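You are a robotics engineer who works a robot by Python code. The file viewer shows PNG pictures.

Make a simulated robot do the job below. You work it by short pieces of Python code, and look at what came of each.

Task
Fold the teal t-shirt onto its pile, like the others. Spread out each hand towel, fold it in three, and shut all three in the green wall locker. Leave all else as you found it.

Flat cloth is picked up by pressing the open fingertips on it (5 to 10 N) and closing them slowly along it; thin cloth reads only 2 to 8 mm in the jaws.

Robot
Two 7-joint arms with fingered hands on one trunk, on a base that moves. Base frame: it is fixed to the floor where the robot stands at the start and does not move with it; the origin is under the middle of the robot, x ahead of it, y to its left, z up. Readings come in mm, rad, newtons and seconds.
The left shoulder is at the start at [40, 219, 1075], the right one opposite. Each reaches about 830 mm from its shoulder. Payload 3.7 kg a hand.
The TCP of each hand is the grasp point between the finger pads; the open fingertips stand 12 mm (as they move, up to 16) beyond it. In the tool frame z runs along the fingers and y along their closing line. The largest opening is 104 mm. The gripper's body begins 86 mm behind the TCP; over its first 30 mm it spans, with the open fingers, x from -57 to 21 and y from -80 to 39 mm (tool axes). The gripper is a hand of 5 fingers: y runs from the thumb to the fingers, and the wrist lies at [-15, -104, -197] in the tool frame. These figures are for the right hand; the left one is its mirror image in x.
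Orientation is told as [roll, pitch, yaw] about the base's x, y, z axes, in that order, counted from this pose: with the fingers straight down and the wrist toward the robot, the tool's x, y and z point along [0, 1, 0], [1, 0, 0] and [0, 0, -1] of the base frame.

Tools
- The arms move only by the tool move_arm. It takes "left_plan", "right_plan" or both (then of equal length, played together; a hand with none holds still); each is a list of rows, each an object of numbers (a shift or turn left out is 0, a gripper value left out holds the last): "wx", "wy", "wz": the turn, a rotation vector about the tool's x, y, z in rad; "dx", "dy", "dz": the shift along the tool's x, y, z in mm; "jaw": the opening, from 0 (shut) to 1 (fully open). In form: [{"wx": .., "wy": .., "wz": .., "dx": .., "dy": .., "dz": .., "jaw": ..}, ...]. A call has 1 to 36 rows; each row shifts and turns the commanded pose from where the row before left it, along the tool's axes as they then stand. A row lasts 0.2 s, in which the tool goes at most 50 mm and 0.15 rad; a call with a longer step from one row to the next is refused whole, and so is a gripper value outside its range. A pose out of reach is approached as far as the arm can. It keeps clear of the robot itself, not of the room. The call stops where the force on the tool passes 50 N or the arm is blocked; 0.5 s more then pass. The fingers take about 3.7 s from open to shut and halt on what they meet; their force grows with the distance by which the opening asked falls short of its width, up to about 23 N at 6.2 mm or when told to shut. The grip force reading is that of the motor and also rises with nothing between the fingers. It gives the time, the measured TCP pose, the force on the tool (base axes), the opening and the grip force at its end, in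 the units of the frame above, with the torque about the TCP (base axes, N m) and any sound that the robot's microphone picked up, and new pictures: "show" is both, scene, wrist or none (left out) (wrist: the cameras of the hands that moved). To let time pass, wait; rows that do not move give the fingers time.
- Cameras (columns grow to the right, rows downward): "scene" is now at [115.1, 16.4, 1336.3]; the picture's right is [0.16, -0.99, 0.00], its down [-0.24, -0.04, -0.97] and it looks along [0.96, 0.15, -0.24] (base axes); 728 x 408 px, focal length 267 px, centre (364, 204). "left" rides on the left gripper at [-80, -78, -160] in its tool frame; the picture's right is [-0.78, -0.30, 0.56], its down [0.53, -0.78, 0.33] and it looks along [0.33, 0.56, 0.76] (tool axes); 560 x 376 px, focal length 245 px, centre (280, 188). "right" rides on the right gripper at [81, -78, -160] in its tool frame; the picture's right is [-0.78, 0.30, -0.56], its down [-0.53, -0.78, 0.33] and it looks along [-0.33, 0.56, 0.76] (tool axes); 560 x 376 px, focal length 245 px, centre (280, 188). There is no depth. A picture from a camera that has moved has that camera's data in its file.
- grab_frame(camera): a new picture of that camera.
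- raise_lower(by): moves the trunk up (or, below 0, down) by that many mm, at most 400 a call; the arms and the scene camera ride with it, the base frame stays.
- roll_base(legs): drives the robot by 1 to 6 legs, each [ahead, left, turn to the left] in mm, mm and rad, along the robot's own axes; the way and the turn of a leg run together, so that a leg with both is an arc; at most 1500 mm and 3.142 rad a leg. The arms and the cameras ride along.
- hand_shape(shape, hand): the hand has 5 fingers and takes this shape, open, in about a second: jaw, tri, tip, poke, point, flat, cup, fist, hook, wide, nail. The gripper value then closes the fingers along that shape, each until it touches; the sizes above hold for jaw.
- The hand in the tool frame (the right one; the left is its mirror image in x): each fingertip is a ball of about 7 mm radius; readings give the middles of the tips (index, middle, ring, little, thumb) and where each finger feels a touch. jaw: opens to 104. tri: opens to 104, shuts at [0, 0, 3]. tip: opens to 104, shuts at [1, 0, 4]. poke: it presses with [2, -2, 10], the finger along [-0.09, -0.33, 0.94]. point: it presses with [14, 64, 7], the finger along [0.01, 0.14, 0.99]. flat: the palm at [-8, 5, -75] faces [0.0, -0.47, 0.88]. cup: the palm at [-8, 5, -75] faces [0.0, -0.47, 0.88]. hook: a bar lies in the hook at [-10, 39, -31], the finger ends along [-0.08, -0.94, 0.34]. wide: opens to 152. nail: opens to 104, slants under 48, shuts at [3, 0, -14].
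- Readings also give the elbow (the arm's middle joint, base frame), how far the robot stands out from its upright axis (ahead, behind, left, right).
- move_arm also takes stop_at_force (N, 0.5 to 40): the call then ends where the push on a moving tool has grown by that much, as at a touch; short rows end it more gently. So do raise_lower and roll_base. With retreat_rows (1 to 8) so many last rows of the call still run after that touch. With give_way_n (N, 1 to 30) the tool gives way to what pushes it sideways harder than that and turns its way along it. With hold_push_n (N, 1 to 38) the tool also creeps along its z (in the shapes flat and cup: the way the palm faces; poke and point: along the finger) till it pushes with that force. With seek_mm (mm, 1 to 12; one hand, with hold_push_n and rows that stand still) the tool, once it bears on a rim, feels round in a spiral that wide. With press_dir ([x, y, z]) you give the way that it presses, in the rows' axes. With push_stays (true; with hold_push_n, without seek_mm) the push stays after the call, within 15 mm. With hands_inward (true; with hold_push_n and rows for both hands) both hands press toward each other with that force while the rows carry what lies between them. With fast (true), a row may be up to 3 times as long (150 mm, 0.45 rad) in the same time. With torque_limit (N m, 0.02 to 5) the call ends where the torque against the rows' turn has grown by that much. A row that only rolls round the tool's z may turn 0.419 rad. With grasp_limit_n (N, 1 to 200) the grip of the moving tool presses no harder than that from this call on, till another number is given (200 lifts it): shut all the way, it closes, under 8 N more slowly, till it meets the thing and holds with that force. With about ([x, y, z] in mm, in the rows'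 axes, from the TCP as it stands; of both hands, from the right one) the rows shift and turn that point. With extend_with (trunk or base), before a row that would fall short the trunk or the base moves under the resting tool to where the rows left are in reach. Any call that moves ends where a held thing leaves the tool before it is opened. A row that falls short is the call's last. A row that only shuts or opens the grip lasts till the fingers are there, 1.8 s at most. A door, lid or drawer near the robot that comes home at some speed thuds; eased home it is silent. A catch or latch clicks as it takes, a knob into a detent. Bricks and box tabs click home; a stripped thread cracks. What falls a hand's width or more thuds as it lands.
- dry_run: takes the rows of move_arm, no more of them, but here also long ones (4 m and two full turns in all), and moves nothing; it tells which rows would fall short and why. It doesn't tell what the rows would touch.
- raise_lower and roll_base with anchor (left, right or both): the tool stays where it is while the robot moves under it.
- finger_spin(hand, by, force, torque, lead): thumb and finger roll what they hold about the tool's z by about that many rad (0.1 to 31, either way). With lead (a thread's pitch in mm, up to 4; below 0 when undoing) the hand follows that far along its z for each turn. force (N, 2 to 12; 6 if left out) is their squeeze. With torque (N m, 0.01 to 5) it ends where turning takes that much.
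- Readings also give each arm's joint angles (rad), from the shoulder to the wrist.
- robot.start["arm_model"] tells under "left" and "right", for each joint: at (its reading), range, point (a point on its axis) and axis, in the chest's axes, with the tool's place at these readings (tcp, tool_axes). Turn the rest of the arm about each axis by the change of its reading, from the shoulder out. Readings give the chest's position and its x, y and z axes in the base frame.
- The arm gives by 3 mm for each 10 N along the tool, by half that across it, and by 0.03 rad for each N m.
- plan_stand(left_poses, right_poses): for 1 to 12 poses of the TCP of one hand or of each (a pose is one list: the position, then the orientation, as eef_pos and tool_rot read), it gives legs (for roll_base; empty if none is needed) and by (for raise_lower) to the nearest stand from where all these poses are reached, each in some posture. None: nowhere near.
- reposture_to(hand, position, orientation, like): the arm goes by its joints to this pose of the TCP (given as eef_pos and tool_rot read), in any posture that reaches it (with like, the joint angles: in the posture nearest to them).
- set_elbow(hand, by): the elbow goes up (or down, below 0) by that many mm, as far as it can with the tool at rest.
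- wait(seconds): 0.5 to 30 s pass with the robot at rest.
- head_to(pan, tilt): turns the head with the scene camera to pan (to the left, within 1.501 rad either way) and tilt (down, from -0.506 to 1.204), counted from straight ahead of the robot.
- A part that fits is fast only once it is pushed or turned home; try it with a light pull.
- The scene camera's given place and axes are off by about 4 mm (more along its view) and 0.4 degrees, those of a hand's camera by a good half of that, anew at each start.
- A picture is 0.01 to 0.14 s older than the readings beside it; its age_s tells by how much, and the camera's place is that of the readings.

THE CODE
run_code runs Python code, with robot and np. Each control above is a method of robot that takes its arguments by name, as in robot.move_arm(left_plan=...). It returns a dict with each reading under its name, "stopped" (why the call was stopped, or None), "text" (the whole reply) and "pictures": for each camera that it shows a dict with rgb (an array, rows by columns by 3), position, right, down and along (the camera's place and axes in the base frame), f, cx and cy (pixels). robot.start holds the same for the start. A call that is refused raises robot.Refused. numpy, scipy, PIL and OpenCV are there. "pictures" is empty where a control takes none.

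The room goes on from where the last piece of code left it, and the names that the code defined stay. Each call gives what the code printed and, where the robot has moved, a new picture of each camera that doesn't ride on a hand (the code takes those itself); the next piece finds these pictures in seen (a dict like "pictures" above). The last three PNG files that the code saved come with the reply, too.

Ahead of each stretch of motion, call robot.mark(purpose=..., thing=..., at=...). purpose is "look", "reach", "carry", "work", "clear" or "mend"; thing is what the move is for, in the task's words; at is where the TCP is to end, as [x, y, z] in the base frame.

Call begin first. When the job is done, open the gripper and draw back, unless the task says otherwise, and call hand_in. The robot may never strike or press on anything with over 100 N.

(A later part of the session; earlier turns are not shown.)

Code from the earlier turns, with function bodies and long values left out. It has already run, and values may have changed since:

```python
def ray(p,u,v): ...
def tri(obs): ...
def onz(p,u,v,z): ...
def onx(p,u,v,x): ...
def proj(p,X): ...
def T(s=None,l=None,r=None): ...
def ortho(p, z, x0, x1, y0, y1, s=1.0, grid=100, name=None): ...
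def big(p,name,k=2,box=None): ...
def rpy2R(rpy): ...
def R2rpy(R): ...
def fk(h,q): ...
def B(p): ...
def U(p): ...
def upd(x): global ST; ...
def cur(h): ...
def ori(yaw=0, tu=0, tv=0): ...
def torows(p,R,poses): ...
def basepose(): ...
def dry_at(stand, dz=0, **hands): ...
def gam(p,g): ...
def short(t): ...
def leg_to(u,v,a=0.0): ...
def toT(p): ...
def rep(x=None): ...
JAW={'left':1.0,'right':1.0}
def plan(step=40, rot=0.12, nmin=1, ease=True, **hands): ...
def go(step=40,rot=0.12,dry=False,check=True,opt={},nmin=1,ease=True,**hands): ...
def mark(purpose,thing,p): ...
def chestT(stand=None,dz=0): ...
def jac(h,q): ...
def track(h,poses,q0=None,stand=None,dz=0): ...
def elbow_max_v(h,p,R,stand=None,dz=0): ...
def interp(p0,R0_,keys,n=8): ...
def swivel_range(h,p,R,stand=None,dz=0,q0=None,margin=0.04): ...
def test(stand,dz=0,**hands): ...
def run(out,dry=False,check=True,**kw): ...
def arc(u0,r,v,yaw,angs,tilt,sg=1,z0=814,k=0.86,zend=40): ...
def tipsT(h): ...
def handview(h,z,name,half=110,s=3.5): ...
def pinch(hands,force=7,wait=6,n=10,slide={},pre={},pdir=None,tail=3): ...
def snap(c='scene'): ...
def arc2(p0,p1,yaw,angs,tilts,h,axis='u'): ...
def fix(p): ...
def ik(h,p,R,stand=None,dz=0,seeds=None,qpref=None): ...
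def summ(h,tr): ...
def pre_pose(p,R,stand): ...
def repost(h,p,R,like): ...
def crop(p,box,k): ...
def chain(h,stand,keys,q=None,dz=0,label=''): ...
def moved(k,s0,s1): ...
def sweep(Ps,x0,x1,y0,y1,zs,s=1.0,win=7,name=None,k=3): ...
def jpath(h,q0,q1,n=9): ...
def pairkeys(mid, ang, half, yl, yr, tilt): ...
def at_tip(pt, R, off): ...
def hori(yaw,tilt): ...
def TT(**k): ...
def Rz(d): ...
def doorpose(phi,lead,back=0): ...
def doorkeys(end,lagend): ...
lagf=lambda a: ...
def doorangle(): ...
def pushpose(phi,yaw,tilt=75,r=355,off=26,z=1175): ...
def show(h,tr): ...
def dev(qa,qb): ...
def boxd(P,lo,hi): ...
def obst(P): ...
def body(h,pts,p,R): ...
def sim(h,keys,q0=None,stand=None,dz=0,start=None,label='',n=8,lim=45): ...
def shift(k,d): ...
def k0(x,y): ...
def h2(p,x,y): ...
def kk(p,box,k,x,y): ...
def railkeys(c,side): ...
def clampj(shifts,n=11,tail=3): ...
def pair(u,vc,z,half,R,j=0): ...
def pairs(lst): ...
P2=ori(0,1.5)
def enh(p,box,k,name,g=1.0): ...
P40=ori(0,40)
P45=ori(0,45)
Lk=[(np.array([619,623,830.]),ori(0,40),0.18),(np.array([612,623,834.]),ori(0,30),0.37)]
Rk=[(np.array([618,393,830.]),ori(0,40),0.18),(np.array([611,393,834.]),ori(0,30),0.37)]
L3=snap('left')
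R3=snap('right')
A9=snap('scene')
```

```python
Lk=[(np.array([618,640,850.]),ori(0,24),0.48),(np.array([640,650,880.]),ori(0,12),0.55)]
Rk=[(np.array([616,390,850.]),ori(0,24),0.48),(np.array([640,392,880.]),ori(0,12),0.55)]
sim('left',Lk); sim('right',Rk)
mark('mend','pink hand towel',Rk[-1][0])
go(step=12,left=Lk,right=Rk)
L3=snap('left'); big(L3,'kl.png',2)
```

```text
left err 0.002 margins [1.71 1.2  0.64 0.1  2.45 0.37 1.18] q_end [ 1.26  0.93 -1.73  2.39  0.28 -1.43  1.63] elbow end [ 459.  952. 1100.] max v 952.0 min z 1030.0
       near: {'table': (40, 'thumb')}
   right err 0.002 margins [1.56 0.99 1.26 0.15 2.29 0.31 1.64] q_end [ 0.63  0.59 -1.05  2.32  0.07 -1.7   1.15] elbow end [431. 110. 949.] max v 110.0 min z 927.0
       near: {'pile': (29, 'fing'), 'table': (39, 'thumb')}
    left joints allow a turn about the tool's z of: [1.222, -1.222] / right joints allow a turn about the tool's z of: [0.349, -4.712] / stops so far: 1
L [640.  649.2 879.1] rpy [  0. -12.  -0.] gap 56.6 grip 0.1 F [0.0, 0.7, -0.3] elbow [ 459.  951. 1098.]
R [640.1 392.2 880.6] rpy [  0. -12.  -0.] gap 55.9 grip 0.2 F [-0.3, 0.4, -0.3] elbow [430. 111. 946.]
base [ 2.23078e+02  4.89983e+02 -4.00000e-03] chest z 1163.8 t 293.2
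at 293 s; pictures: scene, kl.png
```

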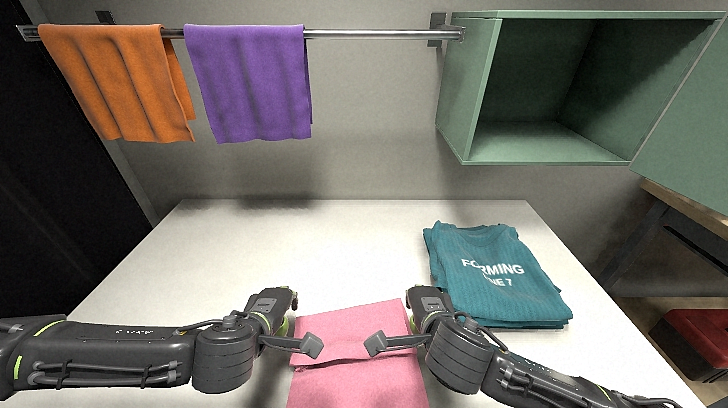

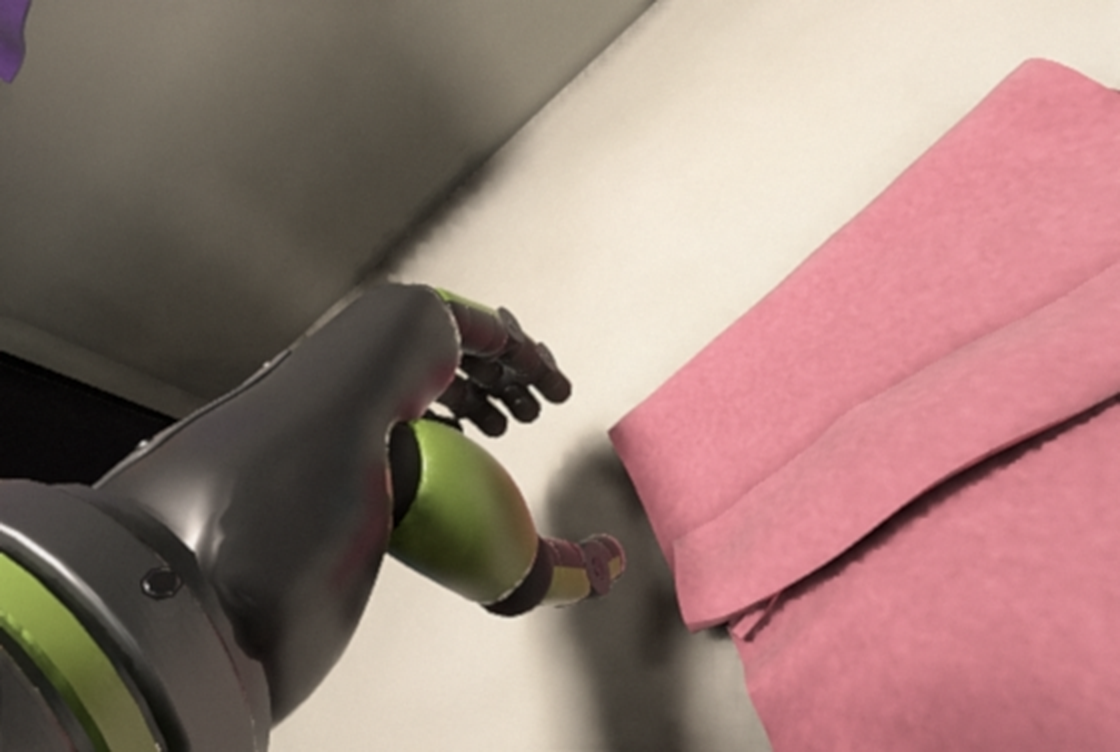

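```python
mark('mend','pink hand towel',[450,398,880])
rep(robot.roll_base(legs=[leg_to(32,500,0.0)]))
A9=snap('scene'); ortho(A9,806,400,800,300,720,s=2,grid=50,name='o.png')
handview('left',806,'hl.png'); handview('right',806,'hr.png')
```

```text
stops so far: 1
L [445.  660.7 878.8] rpy [  0. -12.   0.] gap 56.6 grip 0.0 F [0.2, 0.5, -0.3] elbow [ 263.  961. 1098.]
R [447.3 403.2 880.2] rpy [  0. -12.   0.] gap 55.9 grip 0.1 F [-0.2, 0.6, -0.1] elbow [239. 121. 946.]
base [2.73190e+01 5.00132e+02 5.00000e-03] chest z 1163.7 t 295.4
at 295 s; pictures: scene, o.png, hl.png, hr.png
```

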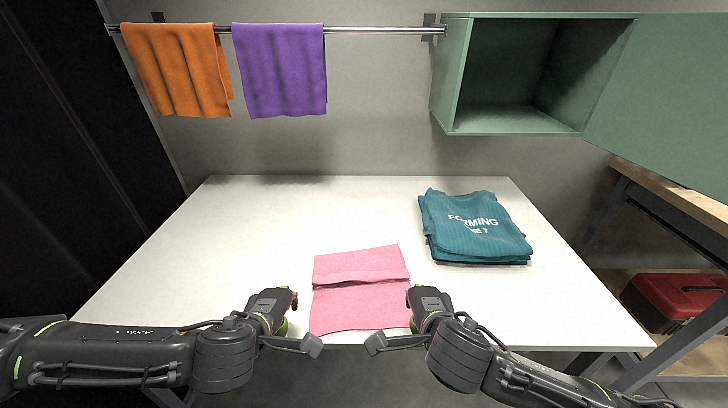

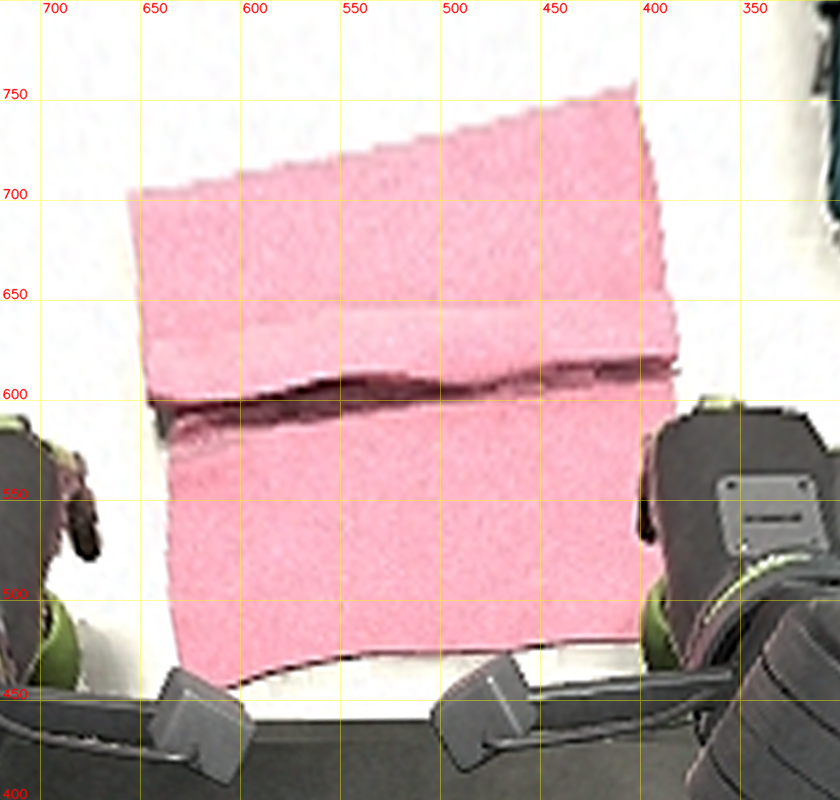

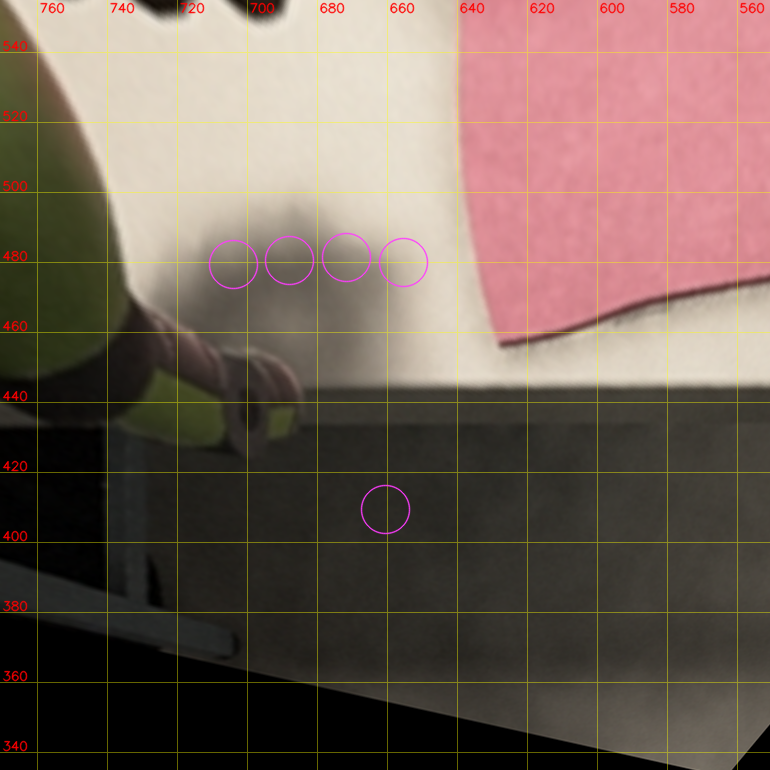

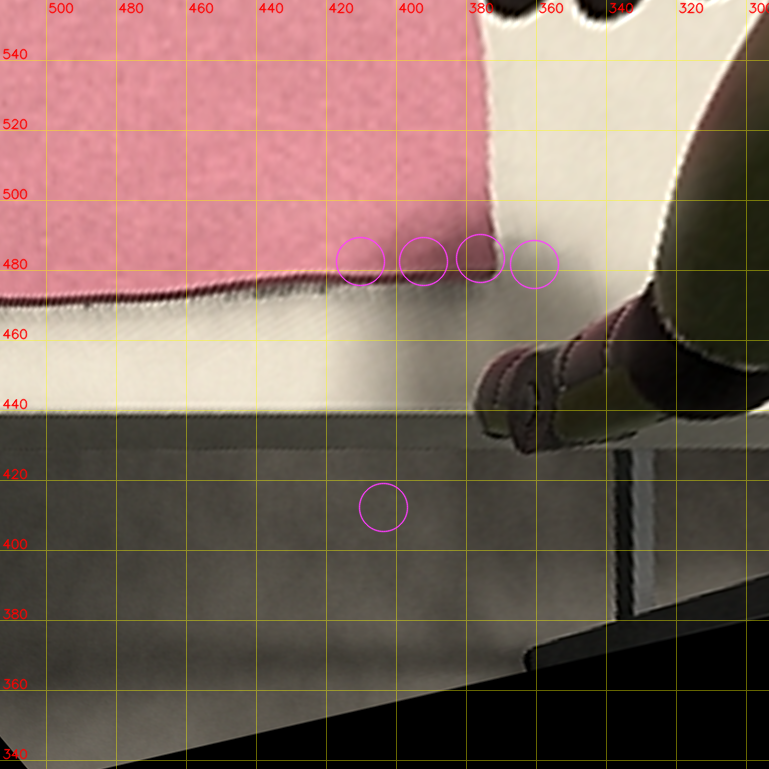

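```python
def drag(d,force=4,wait=5,n=6):
    rows={}
    for h,s in d.items():
        p,R=cur(h); s=R.T@np.array(s,float)/n
        rows[h+'_plan']=[dict(jaw=float(JAW[h]))]*wait+[dict(jaw=float(JAW[h]),dx=float(s[0]),dy=float(s[1]),dz=float(s[2]))]*n
    return rep(robot.move_arm(hold_push_n=force,**rows))
Lk=[(np.array([460,620,845.]),ori(0,4),0.55),(np.array([463,610,823.]),P2,0.55)]
Rk=[(np.array([478,393,845.]),ori(0,4),0.55),(np.array([484,391,823.]),P2,0.55)]
sim('left',Lk); sim('right',Rk)
mark('mend','pink hand towel',[420,391,815])
go(step=16,left=Lk,right=Rk)
drag({'left':[-38,0,0],'right':[-63,0,0]})
L3=snap('left');R3=snap('right'); big(L3,'kl.png',2); big(R3,'kr.png',2)
A9=snap('scene'); ortho(A9,806,380,780,300,720,s=2,grid=50,name='o.png')
```

```text
left err 0.001 margins [1.71 1.09 0.84 0.16 2.4  0.58 1.38] q_end [ 1.22  0.69 -1.72  2.11  0.47 -1.37  1.6 ] elbow end [ 306.  909. 1075.] max v 956.0 min z 1075.0
       near: {'table': (41, 'fing')}
   right err 0.001 margins [1.77 0.98 1.54 0.22 2.59 0.33 1.87] q_end [ 0.63  0.58 -0.98  2.05  0.27 -1.54  1.06] elbow end [241. 124. 949.] max v 124.0 min z 948.0
       near: {'table': (41, 'fing')}
    left joints allow a turn about the tool's z of: [1.047, -1.571] / right joints allow a turn about the tool's z of: [0.698, -4.014] / stops so far: 1
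L [462.4 609.9 823.1] rpy [ 0. -2. -0.] gap 56.6 grip 0.0 F [-0.1, 0.5, -0.3] elbow [ 307.  909. 1075.]
R [483.7 390.5 822.8] rpy [-0. -2.  0.] gap 55.9 grip 0.0 F [-0.5, 0.3, -0.5] elbow [241. 122. 947.]
base [2.74190e+01 5.00128e+02 5.00000e-03] chest z 1164.1 t 297.0
    left joints allow a turn about the tool's z of: [1.222, -1.396] / right joints allow a turn about the tool's z of: [0.524, -4.363] / stops so far: 1
L [426.4 609.  815. ] rpy [ 0. -2. -0.] gap 56.6 grip 0.0 F [1.2, -0.1, 5.2] elbow [ 297.  913. 1060.]
R [421.3 390.9 812.4] rpy [-0. -2.  0.] gap 57.4 grip 0.0 F [1.0, 0.8, 4.9] elbow [208. 110. 934.]
base [2.74190e+01 5.00128e+02 5.00000e-03] chest z 1164.1 t 299.6
at 300 s; pictures: scene, kl.png, kr.png, o.png
```

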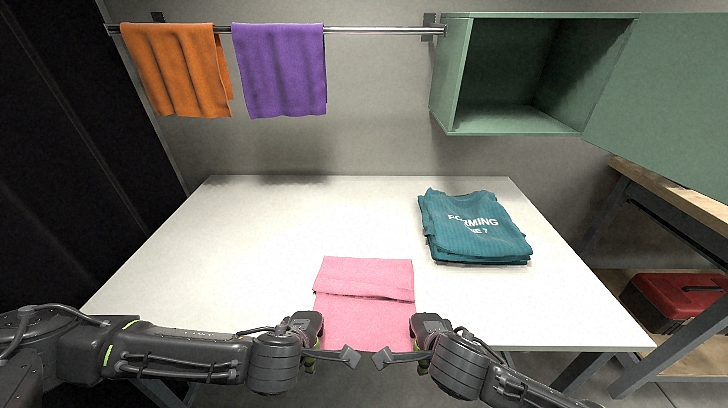

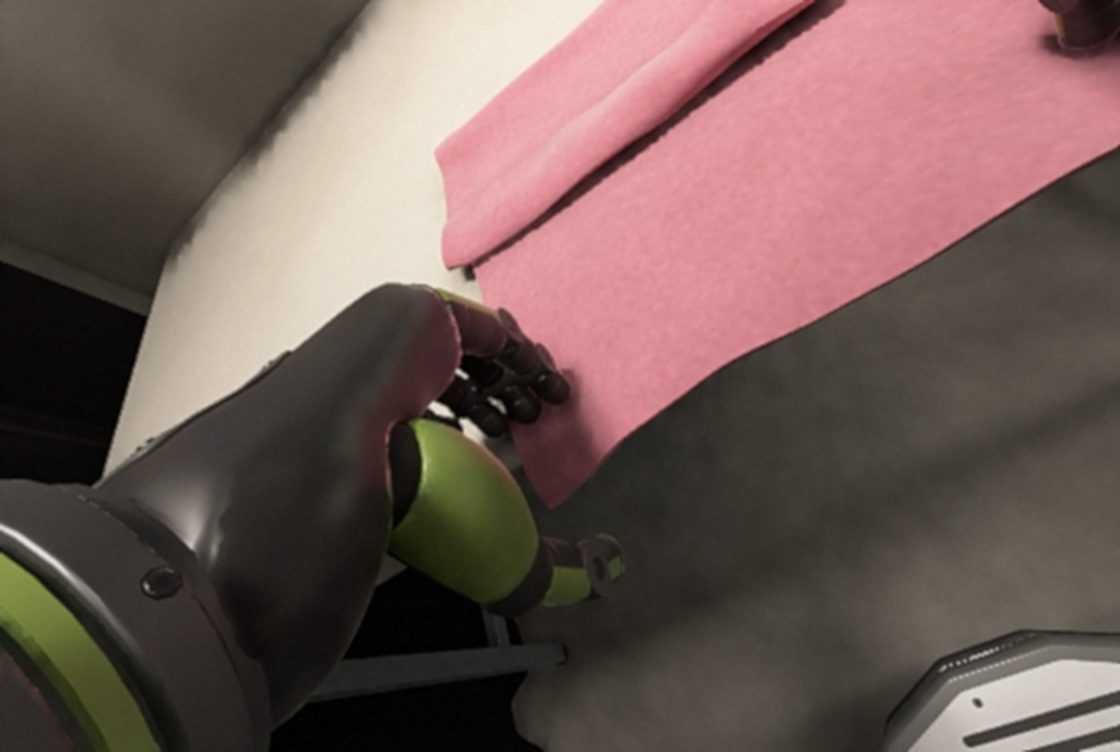

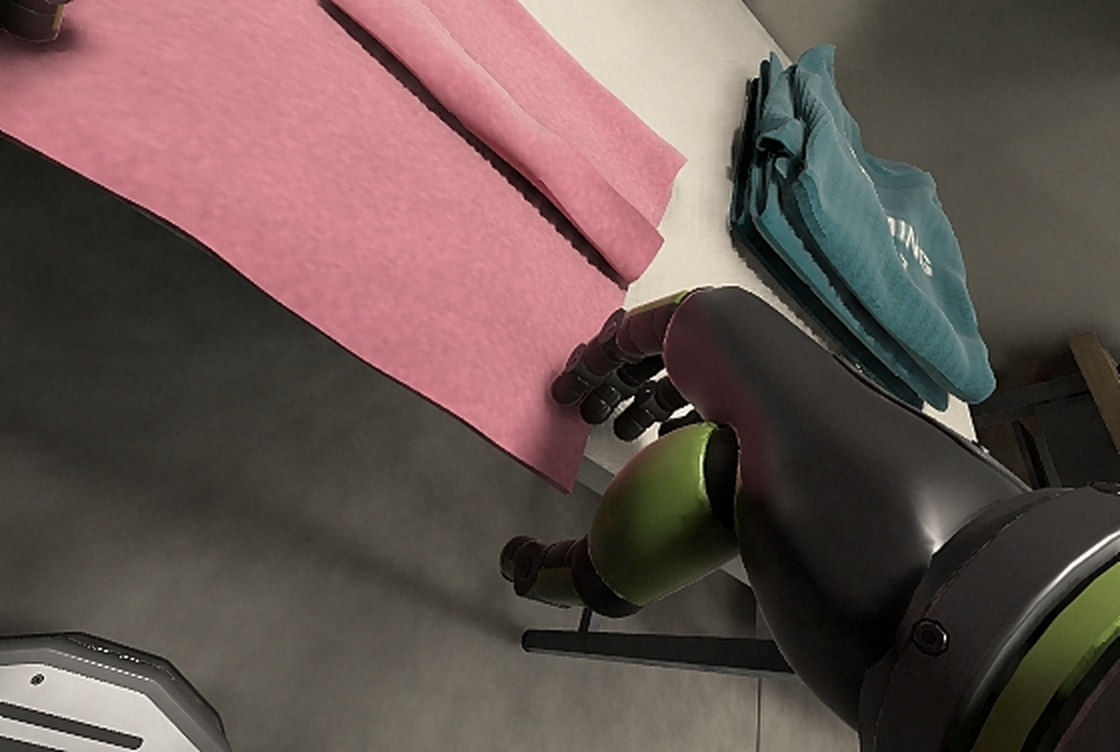

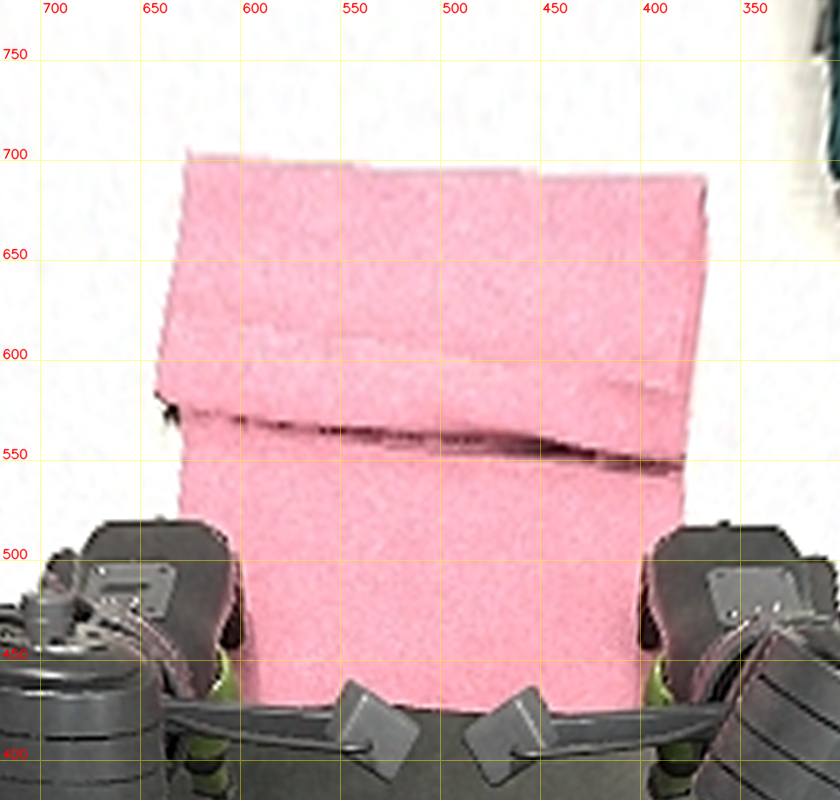

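```python
P60=ori(0,60)
Lk=[(np.array([424,609,818.]),ori(0,15),0.55),(np.array([424,609,810.]),ori(0,42),0.5),(np.array([433,609,804.]),P60,0.42)]
Rk=[(np.array([419,391,816.]),ori(0,15),0.55),(np.array([419,391,808.]),ori(0,42),0.5),(np.array([429,391,802.]),P60,0.42)]
sim('left',Lk); sim('right',Rk)
mark('mend','pink hand towel',Rk[-1][0])
go(step=16,left=Lk,right=Rk)
L3=snap('left');R3=snap('right'); big(L3,'kl.png',2); big(R3,'kr.png',2)
```

```text
left err 0.001 margins [1.82 0.93 0.43 0.23 1.83 0.15 0.95] q_end [ 0.83  0.53 -2.13  1.88 -1.03 -1.86  2.05] elbow end [266. 868. 966.] max v 912.0 min z 966.0
       near: {'table': (36, 'fing')}
   right err 0.001 margins [1.35 1.03 1.22 0.22 1.43 0.41 1.13] q_end [ 0.19  0.64 -1.35  1.88 -1.43 -1.34  1.87] elbow end [125. 110. 904.] max v 110.0 min z 904.0
       near: {'table': (33, 'fing')}
    left joints allow a turn about the tool's z of: [4.887, -2.443] / right joints allow a turn about the tool's z of: [2.443, -4.887] / stops so far: 1
L [432.3 610.1 801.7] rpy [ -1. -59.   1.] gap 44.1 grip 0.0 F [-0.3, 0.5, -0.5] elbow [234. 884. 949.]
R [428.2 391.6 800.1] rpy [  1. -59.  -1.] gap 43.5 grip 0.0 F [-0.6, 0.4, -0.6] elbow [129. 109. 903.]
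base [2.74190e+01 5.00128e+02 5.00000e-03] chest z 1163.1 t 302.9
at 303 s; pictures: scene, kl.png, kr.png
```

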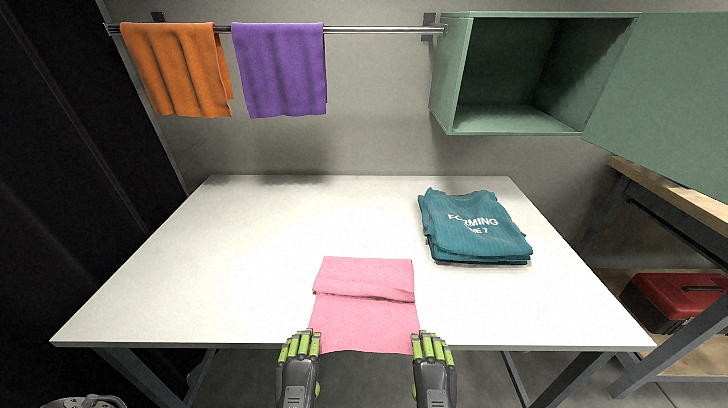

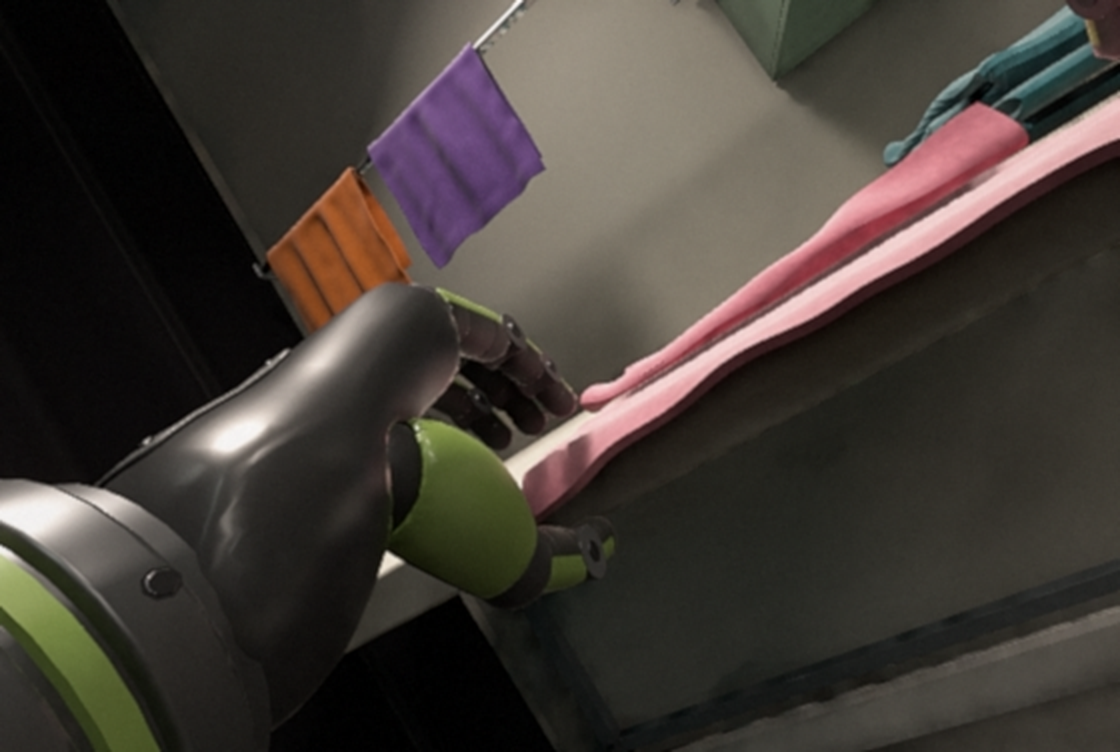

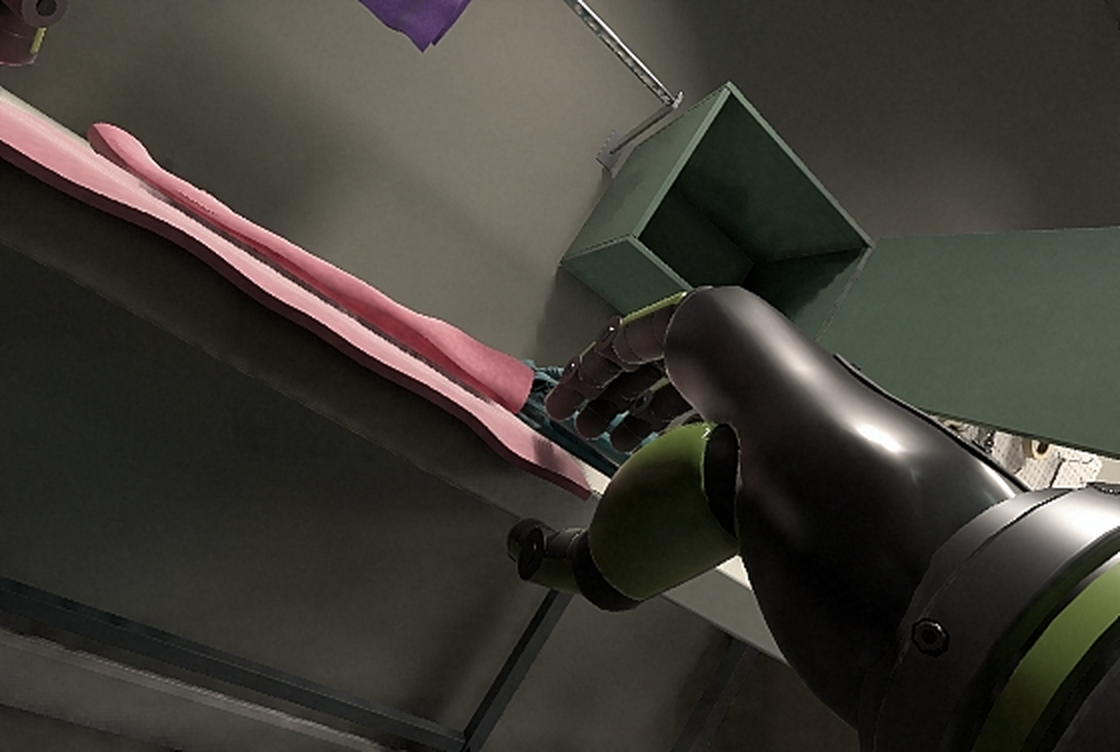

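```python
clampj({'left':[0,0,2],'right':[0,0,2]},n=7,tail=1)
L3=snap('left');R3=snap('right'); big(L3,'kl.png',2); big(R3,'kr.png',2)
```

```text
left_mean force: [-0.08, 0.43, 1.28] / right_mean force: [-0.71, 0.43, 0.03] / left joints allow a turn about the tool's z of: [4.887, -2.443] / right joints allow a turn about the tool's z of: [2.443, -4.887] / stops so far: 1
L [431.9 609.2 805.1] rpy [ -1. -59.   1.] gap 7.0 grip 23.0 F [-0.4, 0.1, 2.9] elbow [234. 885. 949.]
R [428.3 391.2 802.3] rpy [  1. -59.  -1.] gap 4.8 grip 23.2 F [-1.2, 0.6, 0.3] elbow [129. 108. 903.]
base [2.74190e+01 5.00128e+02 5.00000e-03] chest z 1163.1 t 306.3
at 307 s; pictures: scene, kl.png, kr.png
```

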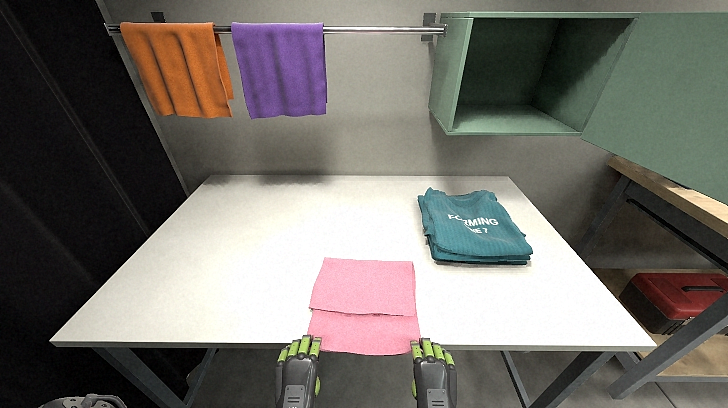

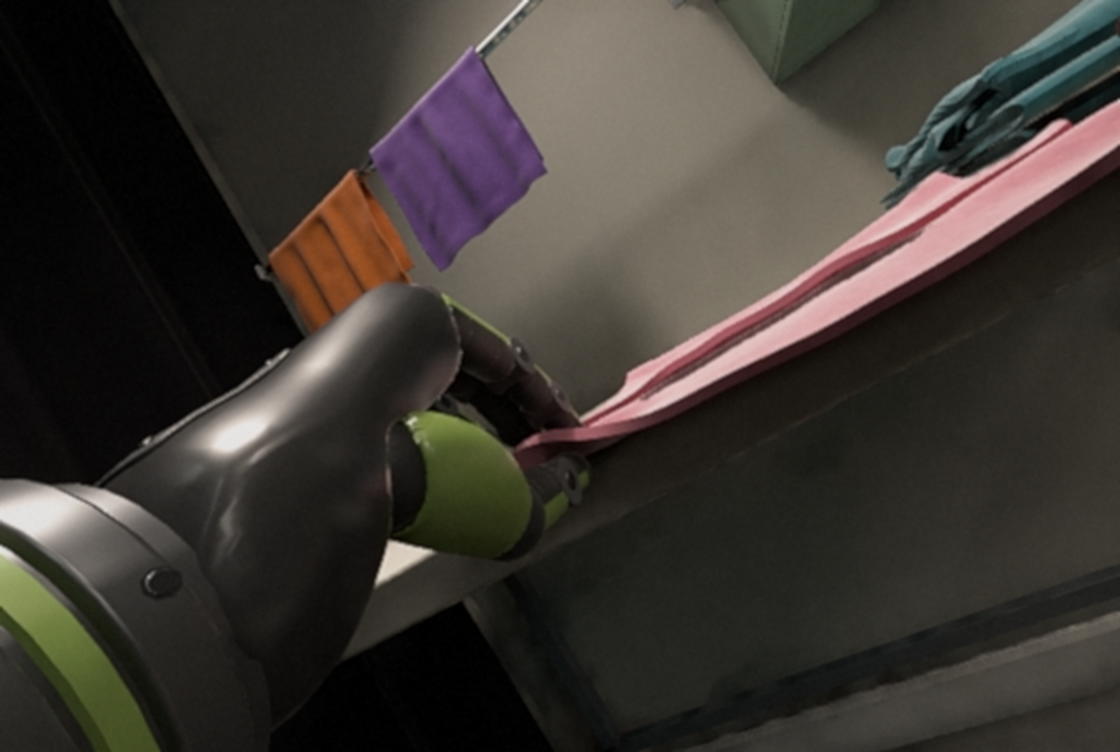

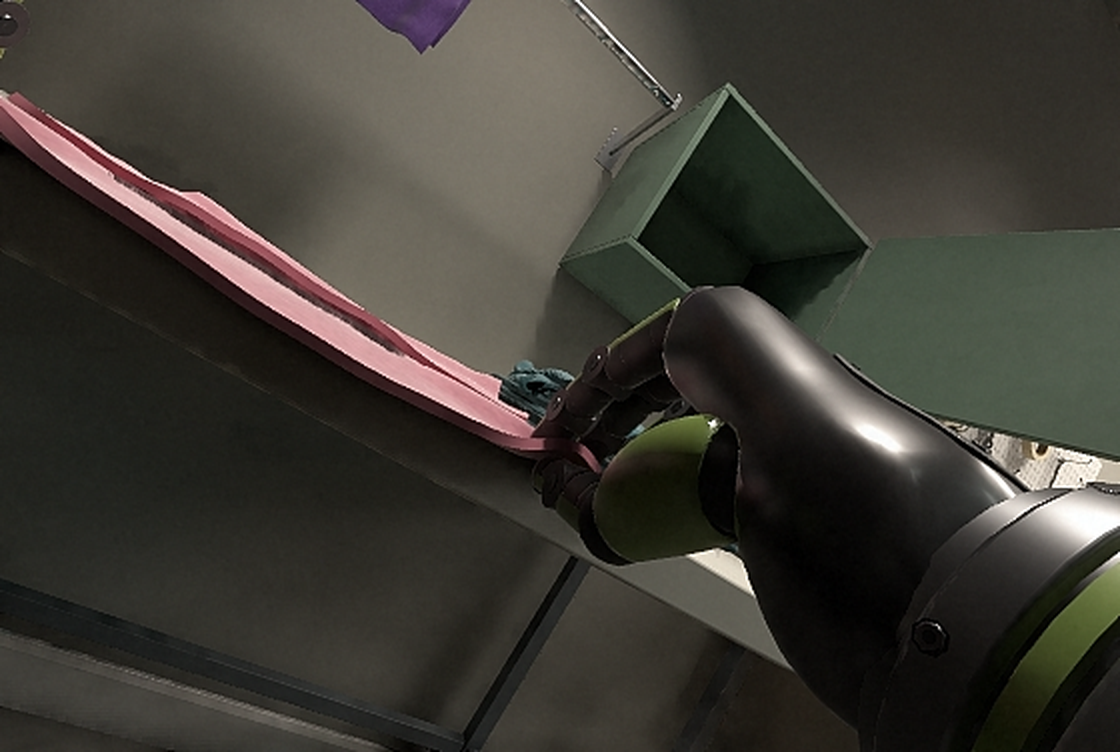

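```python
A9=snap('scene'); ortho(A9,809,380,780,300,720,s=2.2,grid=50,name='o.png'); enh(A9,(280,240,450,370),6,'a1.png',1.5)
```

```text
at 310 s; pictures: o.png, a1.png
```

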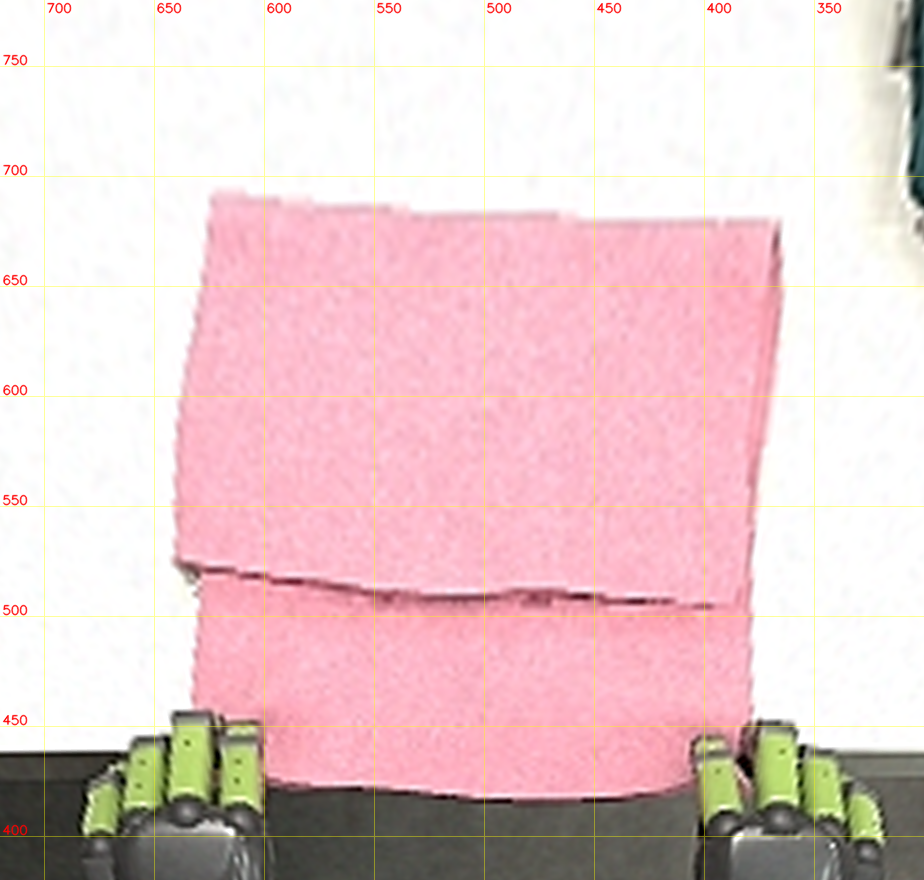

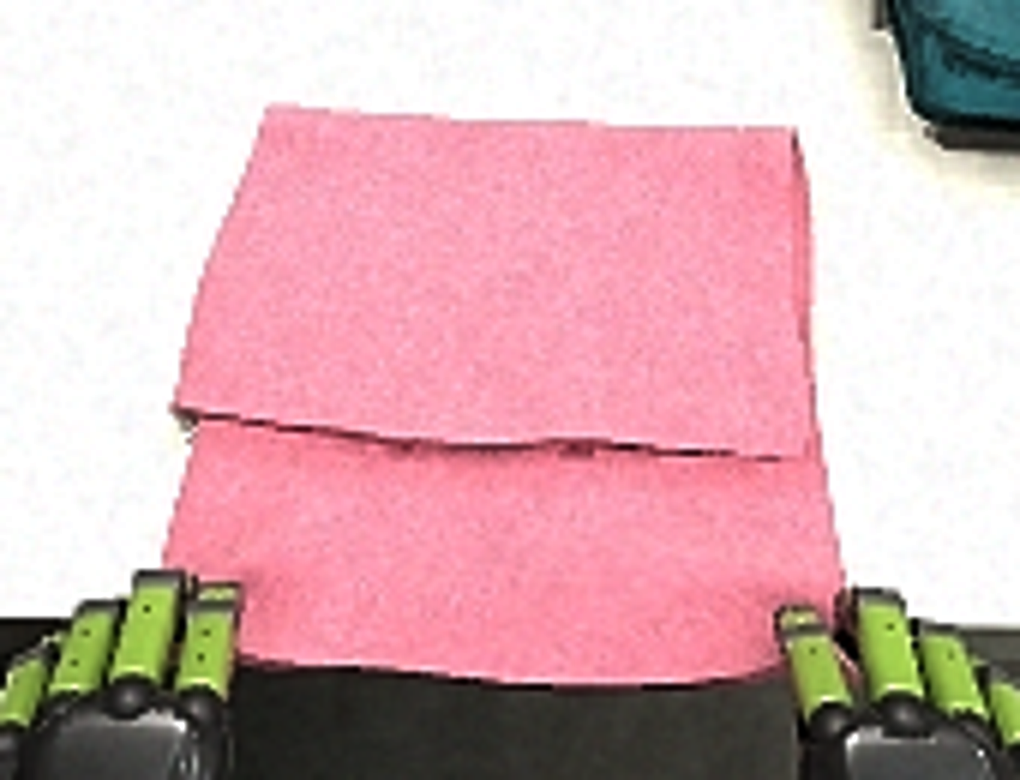

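```python
VC=500.5; H=109
Lk,Rk=pairs([(436,VC,835,H,P60),(520,VC,935,H,ori(0,60)),(660,VC,1100,H,ori(0,70)),(760,VC,1255,H,ori(0,80)),(835,VC,1262,H,ori(0,82))])
sim('left',Lk); sim('right',Rk)
mark('mend','pink hand towel',Rk[-1][0])
go(step=24,left=Lk,right=Rk)
A9=snap('scene'); big(A9,'a1.png',2)
```

```text
left err 0.002 margins [1.4  0.65 0.62 0.39 1.74 0.27 0.93] q_end [ 1.57  0.25 -1.47  0.89 -0.76 -0.74  2.07] elbow end [ 378.  781. 1165.] max v 908.0 min z 951.0
       near: {}
   right err 0.002 margins [1.36 0.59 1.21 0.38 1.46 0.66 1.15] q_end [ 1.34  0.19 -0.91  0.91 -1.03 -0.55  1.8 ] elbow end [ 378.  240. 1105.] max v 240.0 min z 904.0
       near: {}
    left joints allow a turn about the tool's z of: [0.873, -1.396] / right joints allow a turn about the tool's z of: [1.396, -2.269] / stops so far: 1
L [ 835.2  610.8 1260.1] rpy [  1. -82.  -1.] gap 5.3 grip 23.0 F [-0.1, 0.3, -1.1] elbow [ 378.  790. 1163.]
R [ 833.5  393.2 1262.3] rpy [ -3. -82.   3.] gap 1.3 grip 22.5 F [-0.1, 0.3, -0.3] elbow [ 379.  234. 1100.]
base [2.74190e+01 5.00128e+02 5.00000e-03] chest z 1163.6 t 317.2
at 317 s; pictures: scene, a1.png
```

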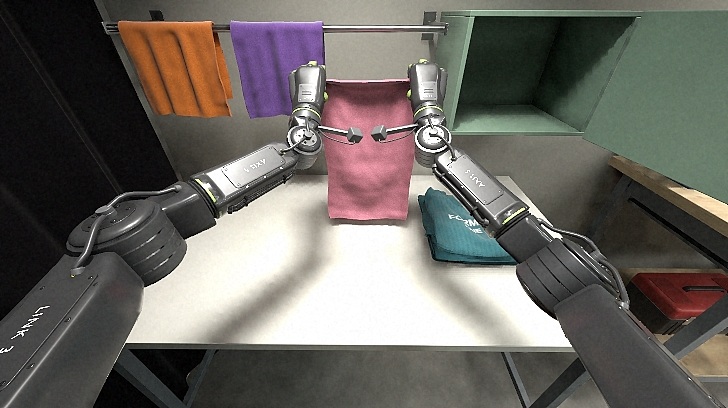

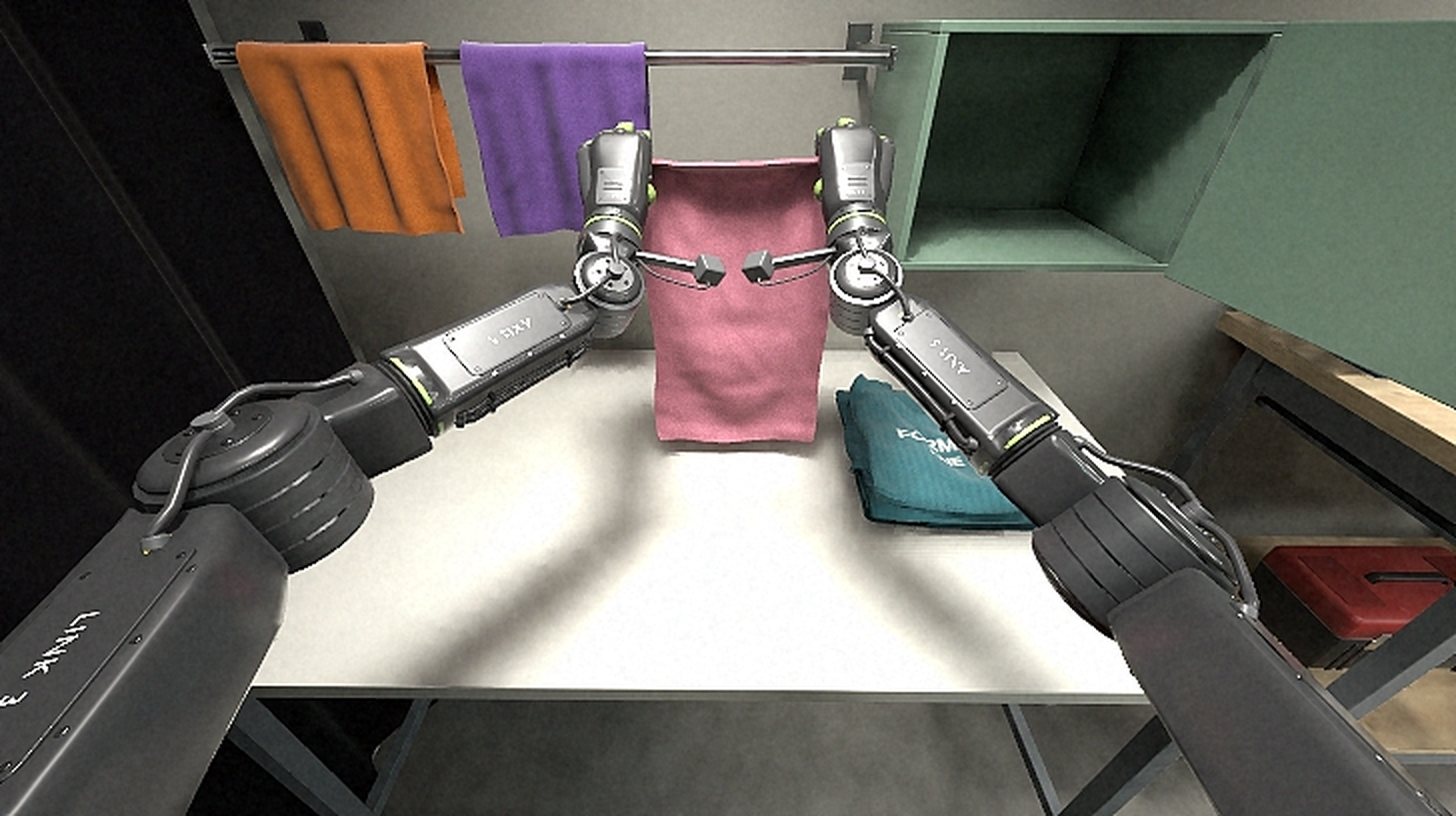

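```python
print(np.round(onx(*h2(A9,660,440),848)),np.round(onx(*h2(A9,814,440),848)))
Lk,Rk=pairs([(828,VC,1232,H,ori(0,80)),(790,VC,1190,H,ori(0,77)),(620,VC,1022,H,ori(0,64)),(470,VC,868,H,ori(0,54)),(425,VC,818,H,ori(0,52))])
sim('left',Lk); sim('right',Rk)
mark('work','pink hand towel',Rk[-1][0])
go(step=23,left=Lk,right=Rk)
A9=snap('scene'); ortho(A9,805,380,920,300,720,s=1.7,grid=50,name='o.png')
L3=snap('left');R3=snap('right'); big(L3,'kl.png',2); big(R3,'kr.png',2)
```

```text
[848. 625. 828.] [848. 365. 830.]
   left err 0.001 margins [1.42 0.66 0.68 0.4  1.84 0.33 0.95] q_end [ 0.69  0.66 -1.88  2.05 -1.02 -1.68  1.87] elbow end [228. 899. 958.] max v 908.0 min z 958.0
       near: {}
   right err 0.002 margins [1.31 0.59 1.31 0.39 1.62 0.73 1.24] q_end [ 0.15  0.67 -1.26  2.06 -1.24 -1.28  1.68] elbow end [116. 101. 907.] max v 239.0 min z 907.0
       near: {}
    left joints allow a turn about the tool's z of: [5.061, -2.618] / right joints allow a turn about the tool's z of: [2.094, -5.061] / stops so far: 1
L [426.2 607.4 818.1] rpy [ -0. -52.   0.] gap 5.1 grip 22.8 F [-0.1, 0.6, -0.6] elbow [231. 897. 958.]
R [426.1 392.4 817. ] rpy [  0. -52.   0.] gap 1.3 grip 23.2 F [-0.4, 0.3, -0.3] elbow [118. 102. 906.]
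base [2.74190e+01 5.00128e+02 5.00000e-03] chest z 1163.7 t 324.7
at 325 s; pictures: scene, o.png, kl.png, kr.png
```

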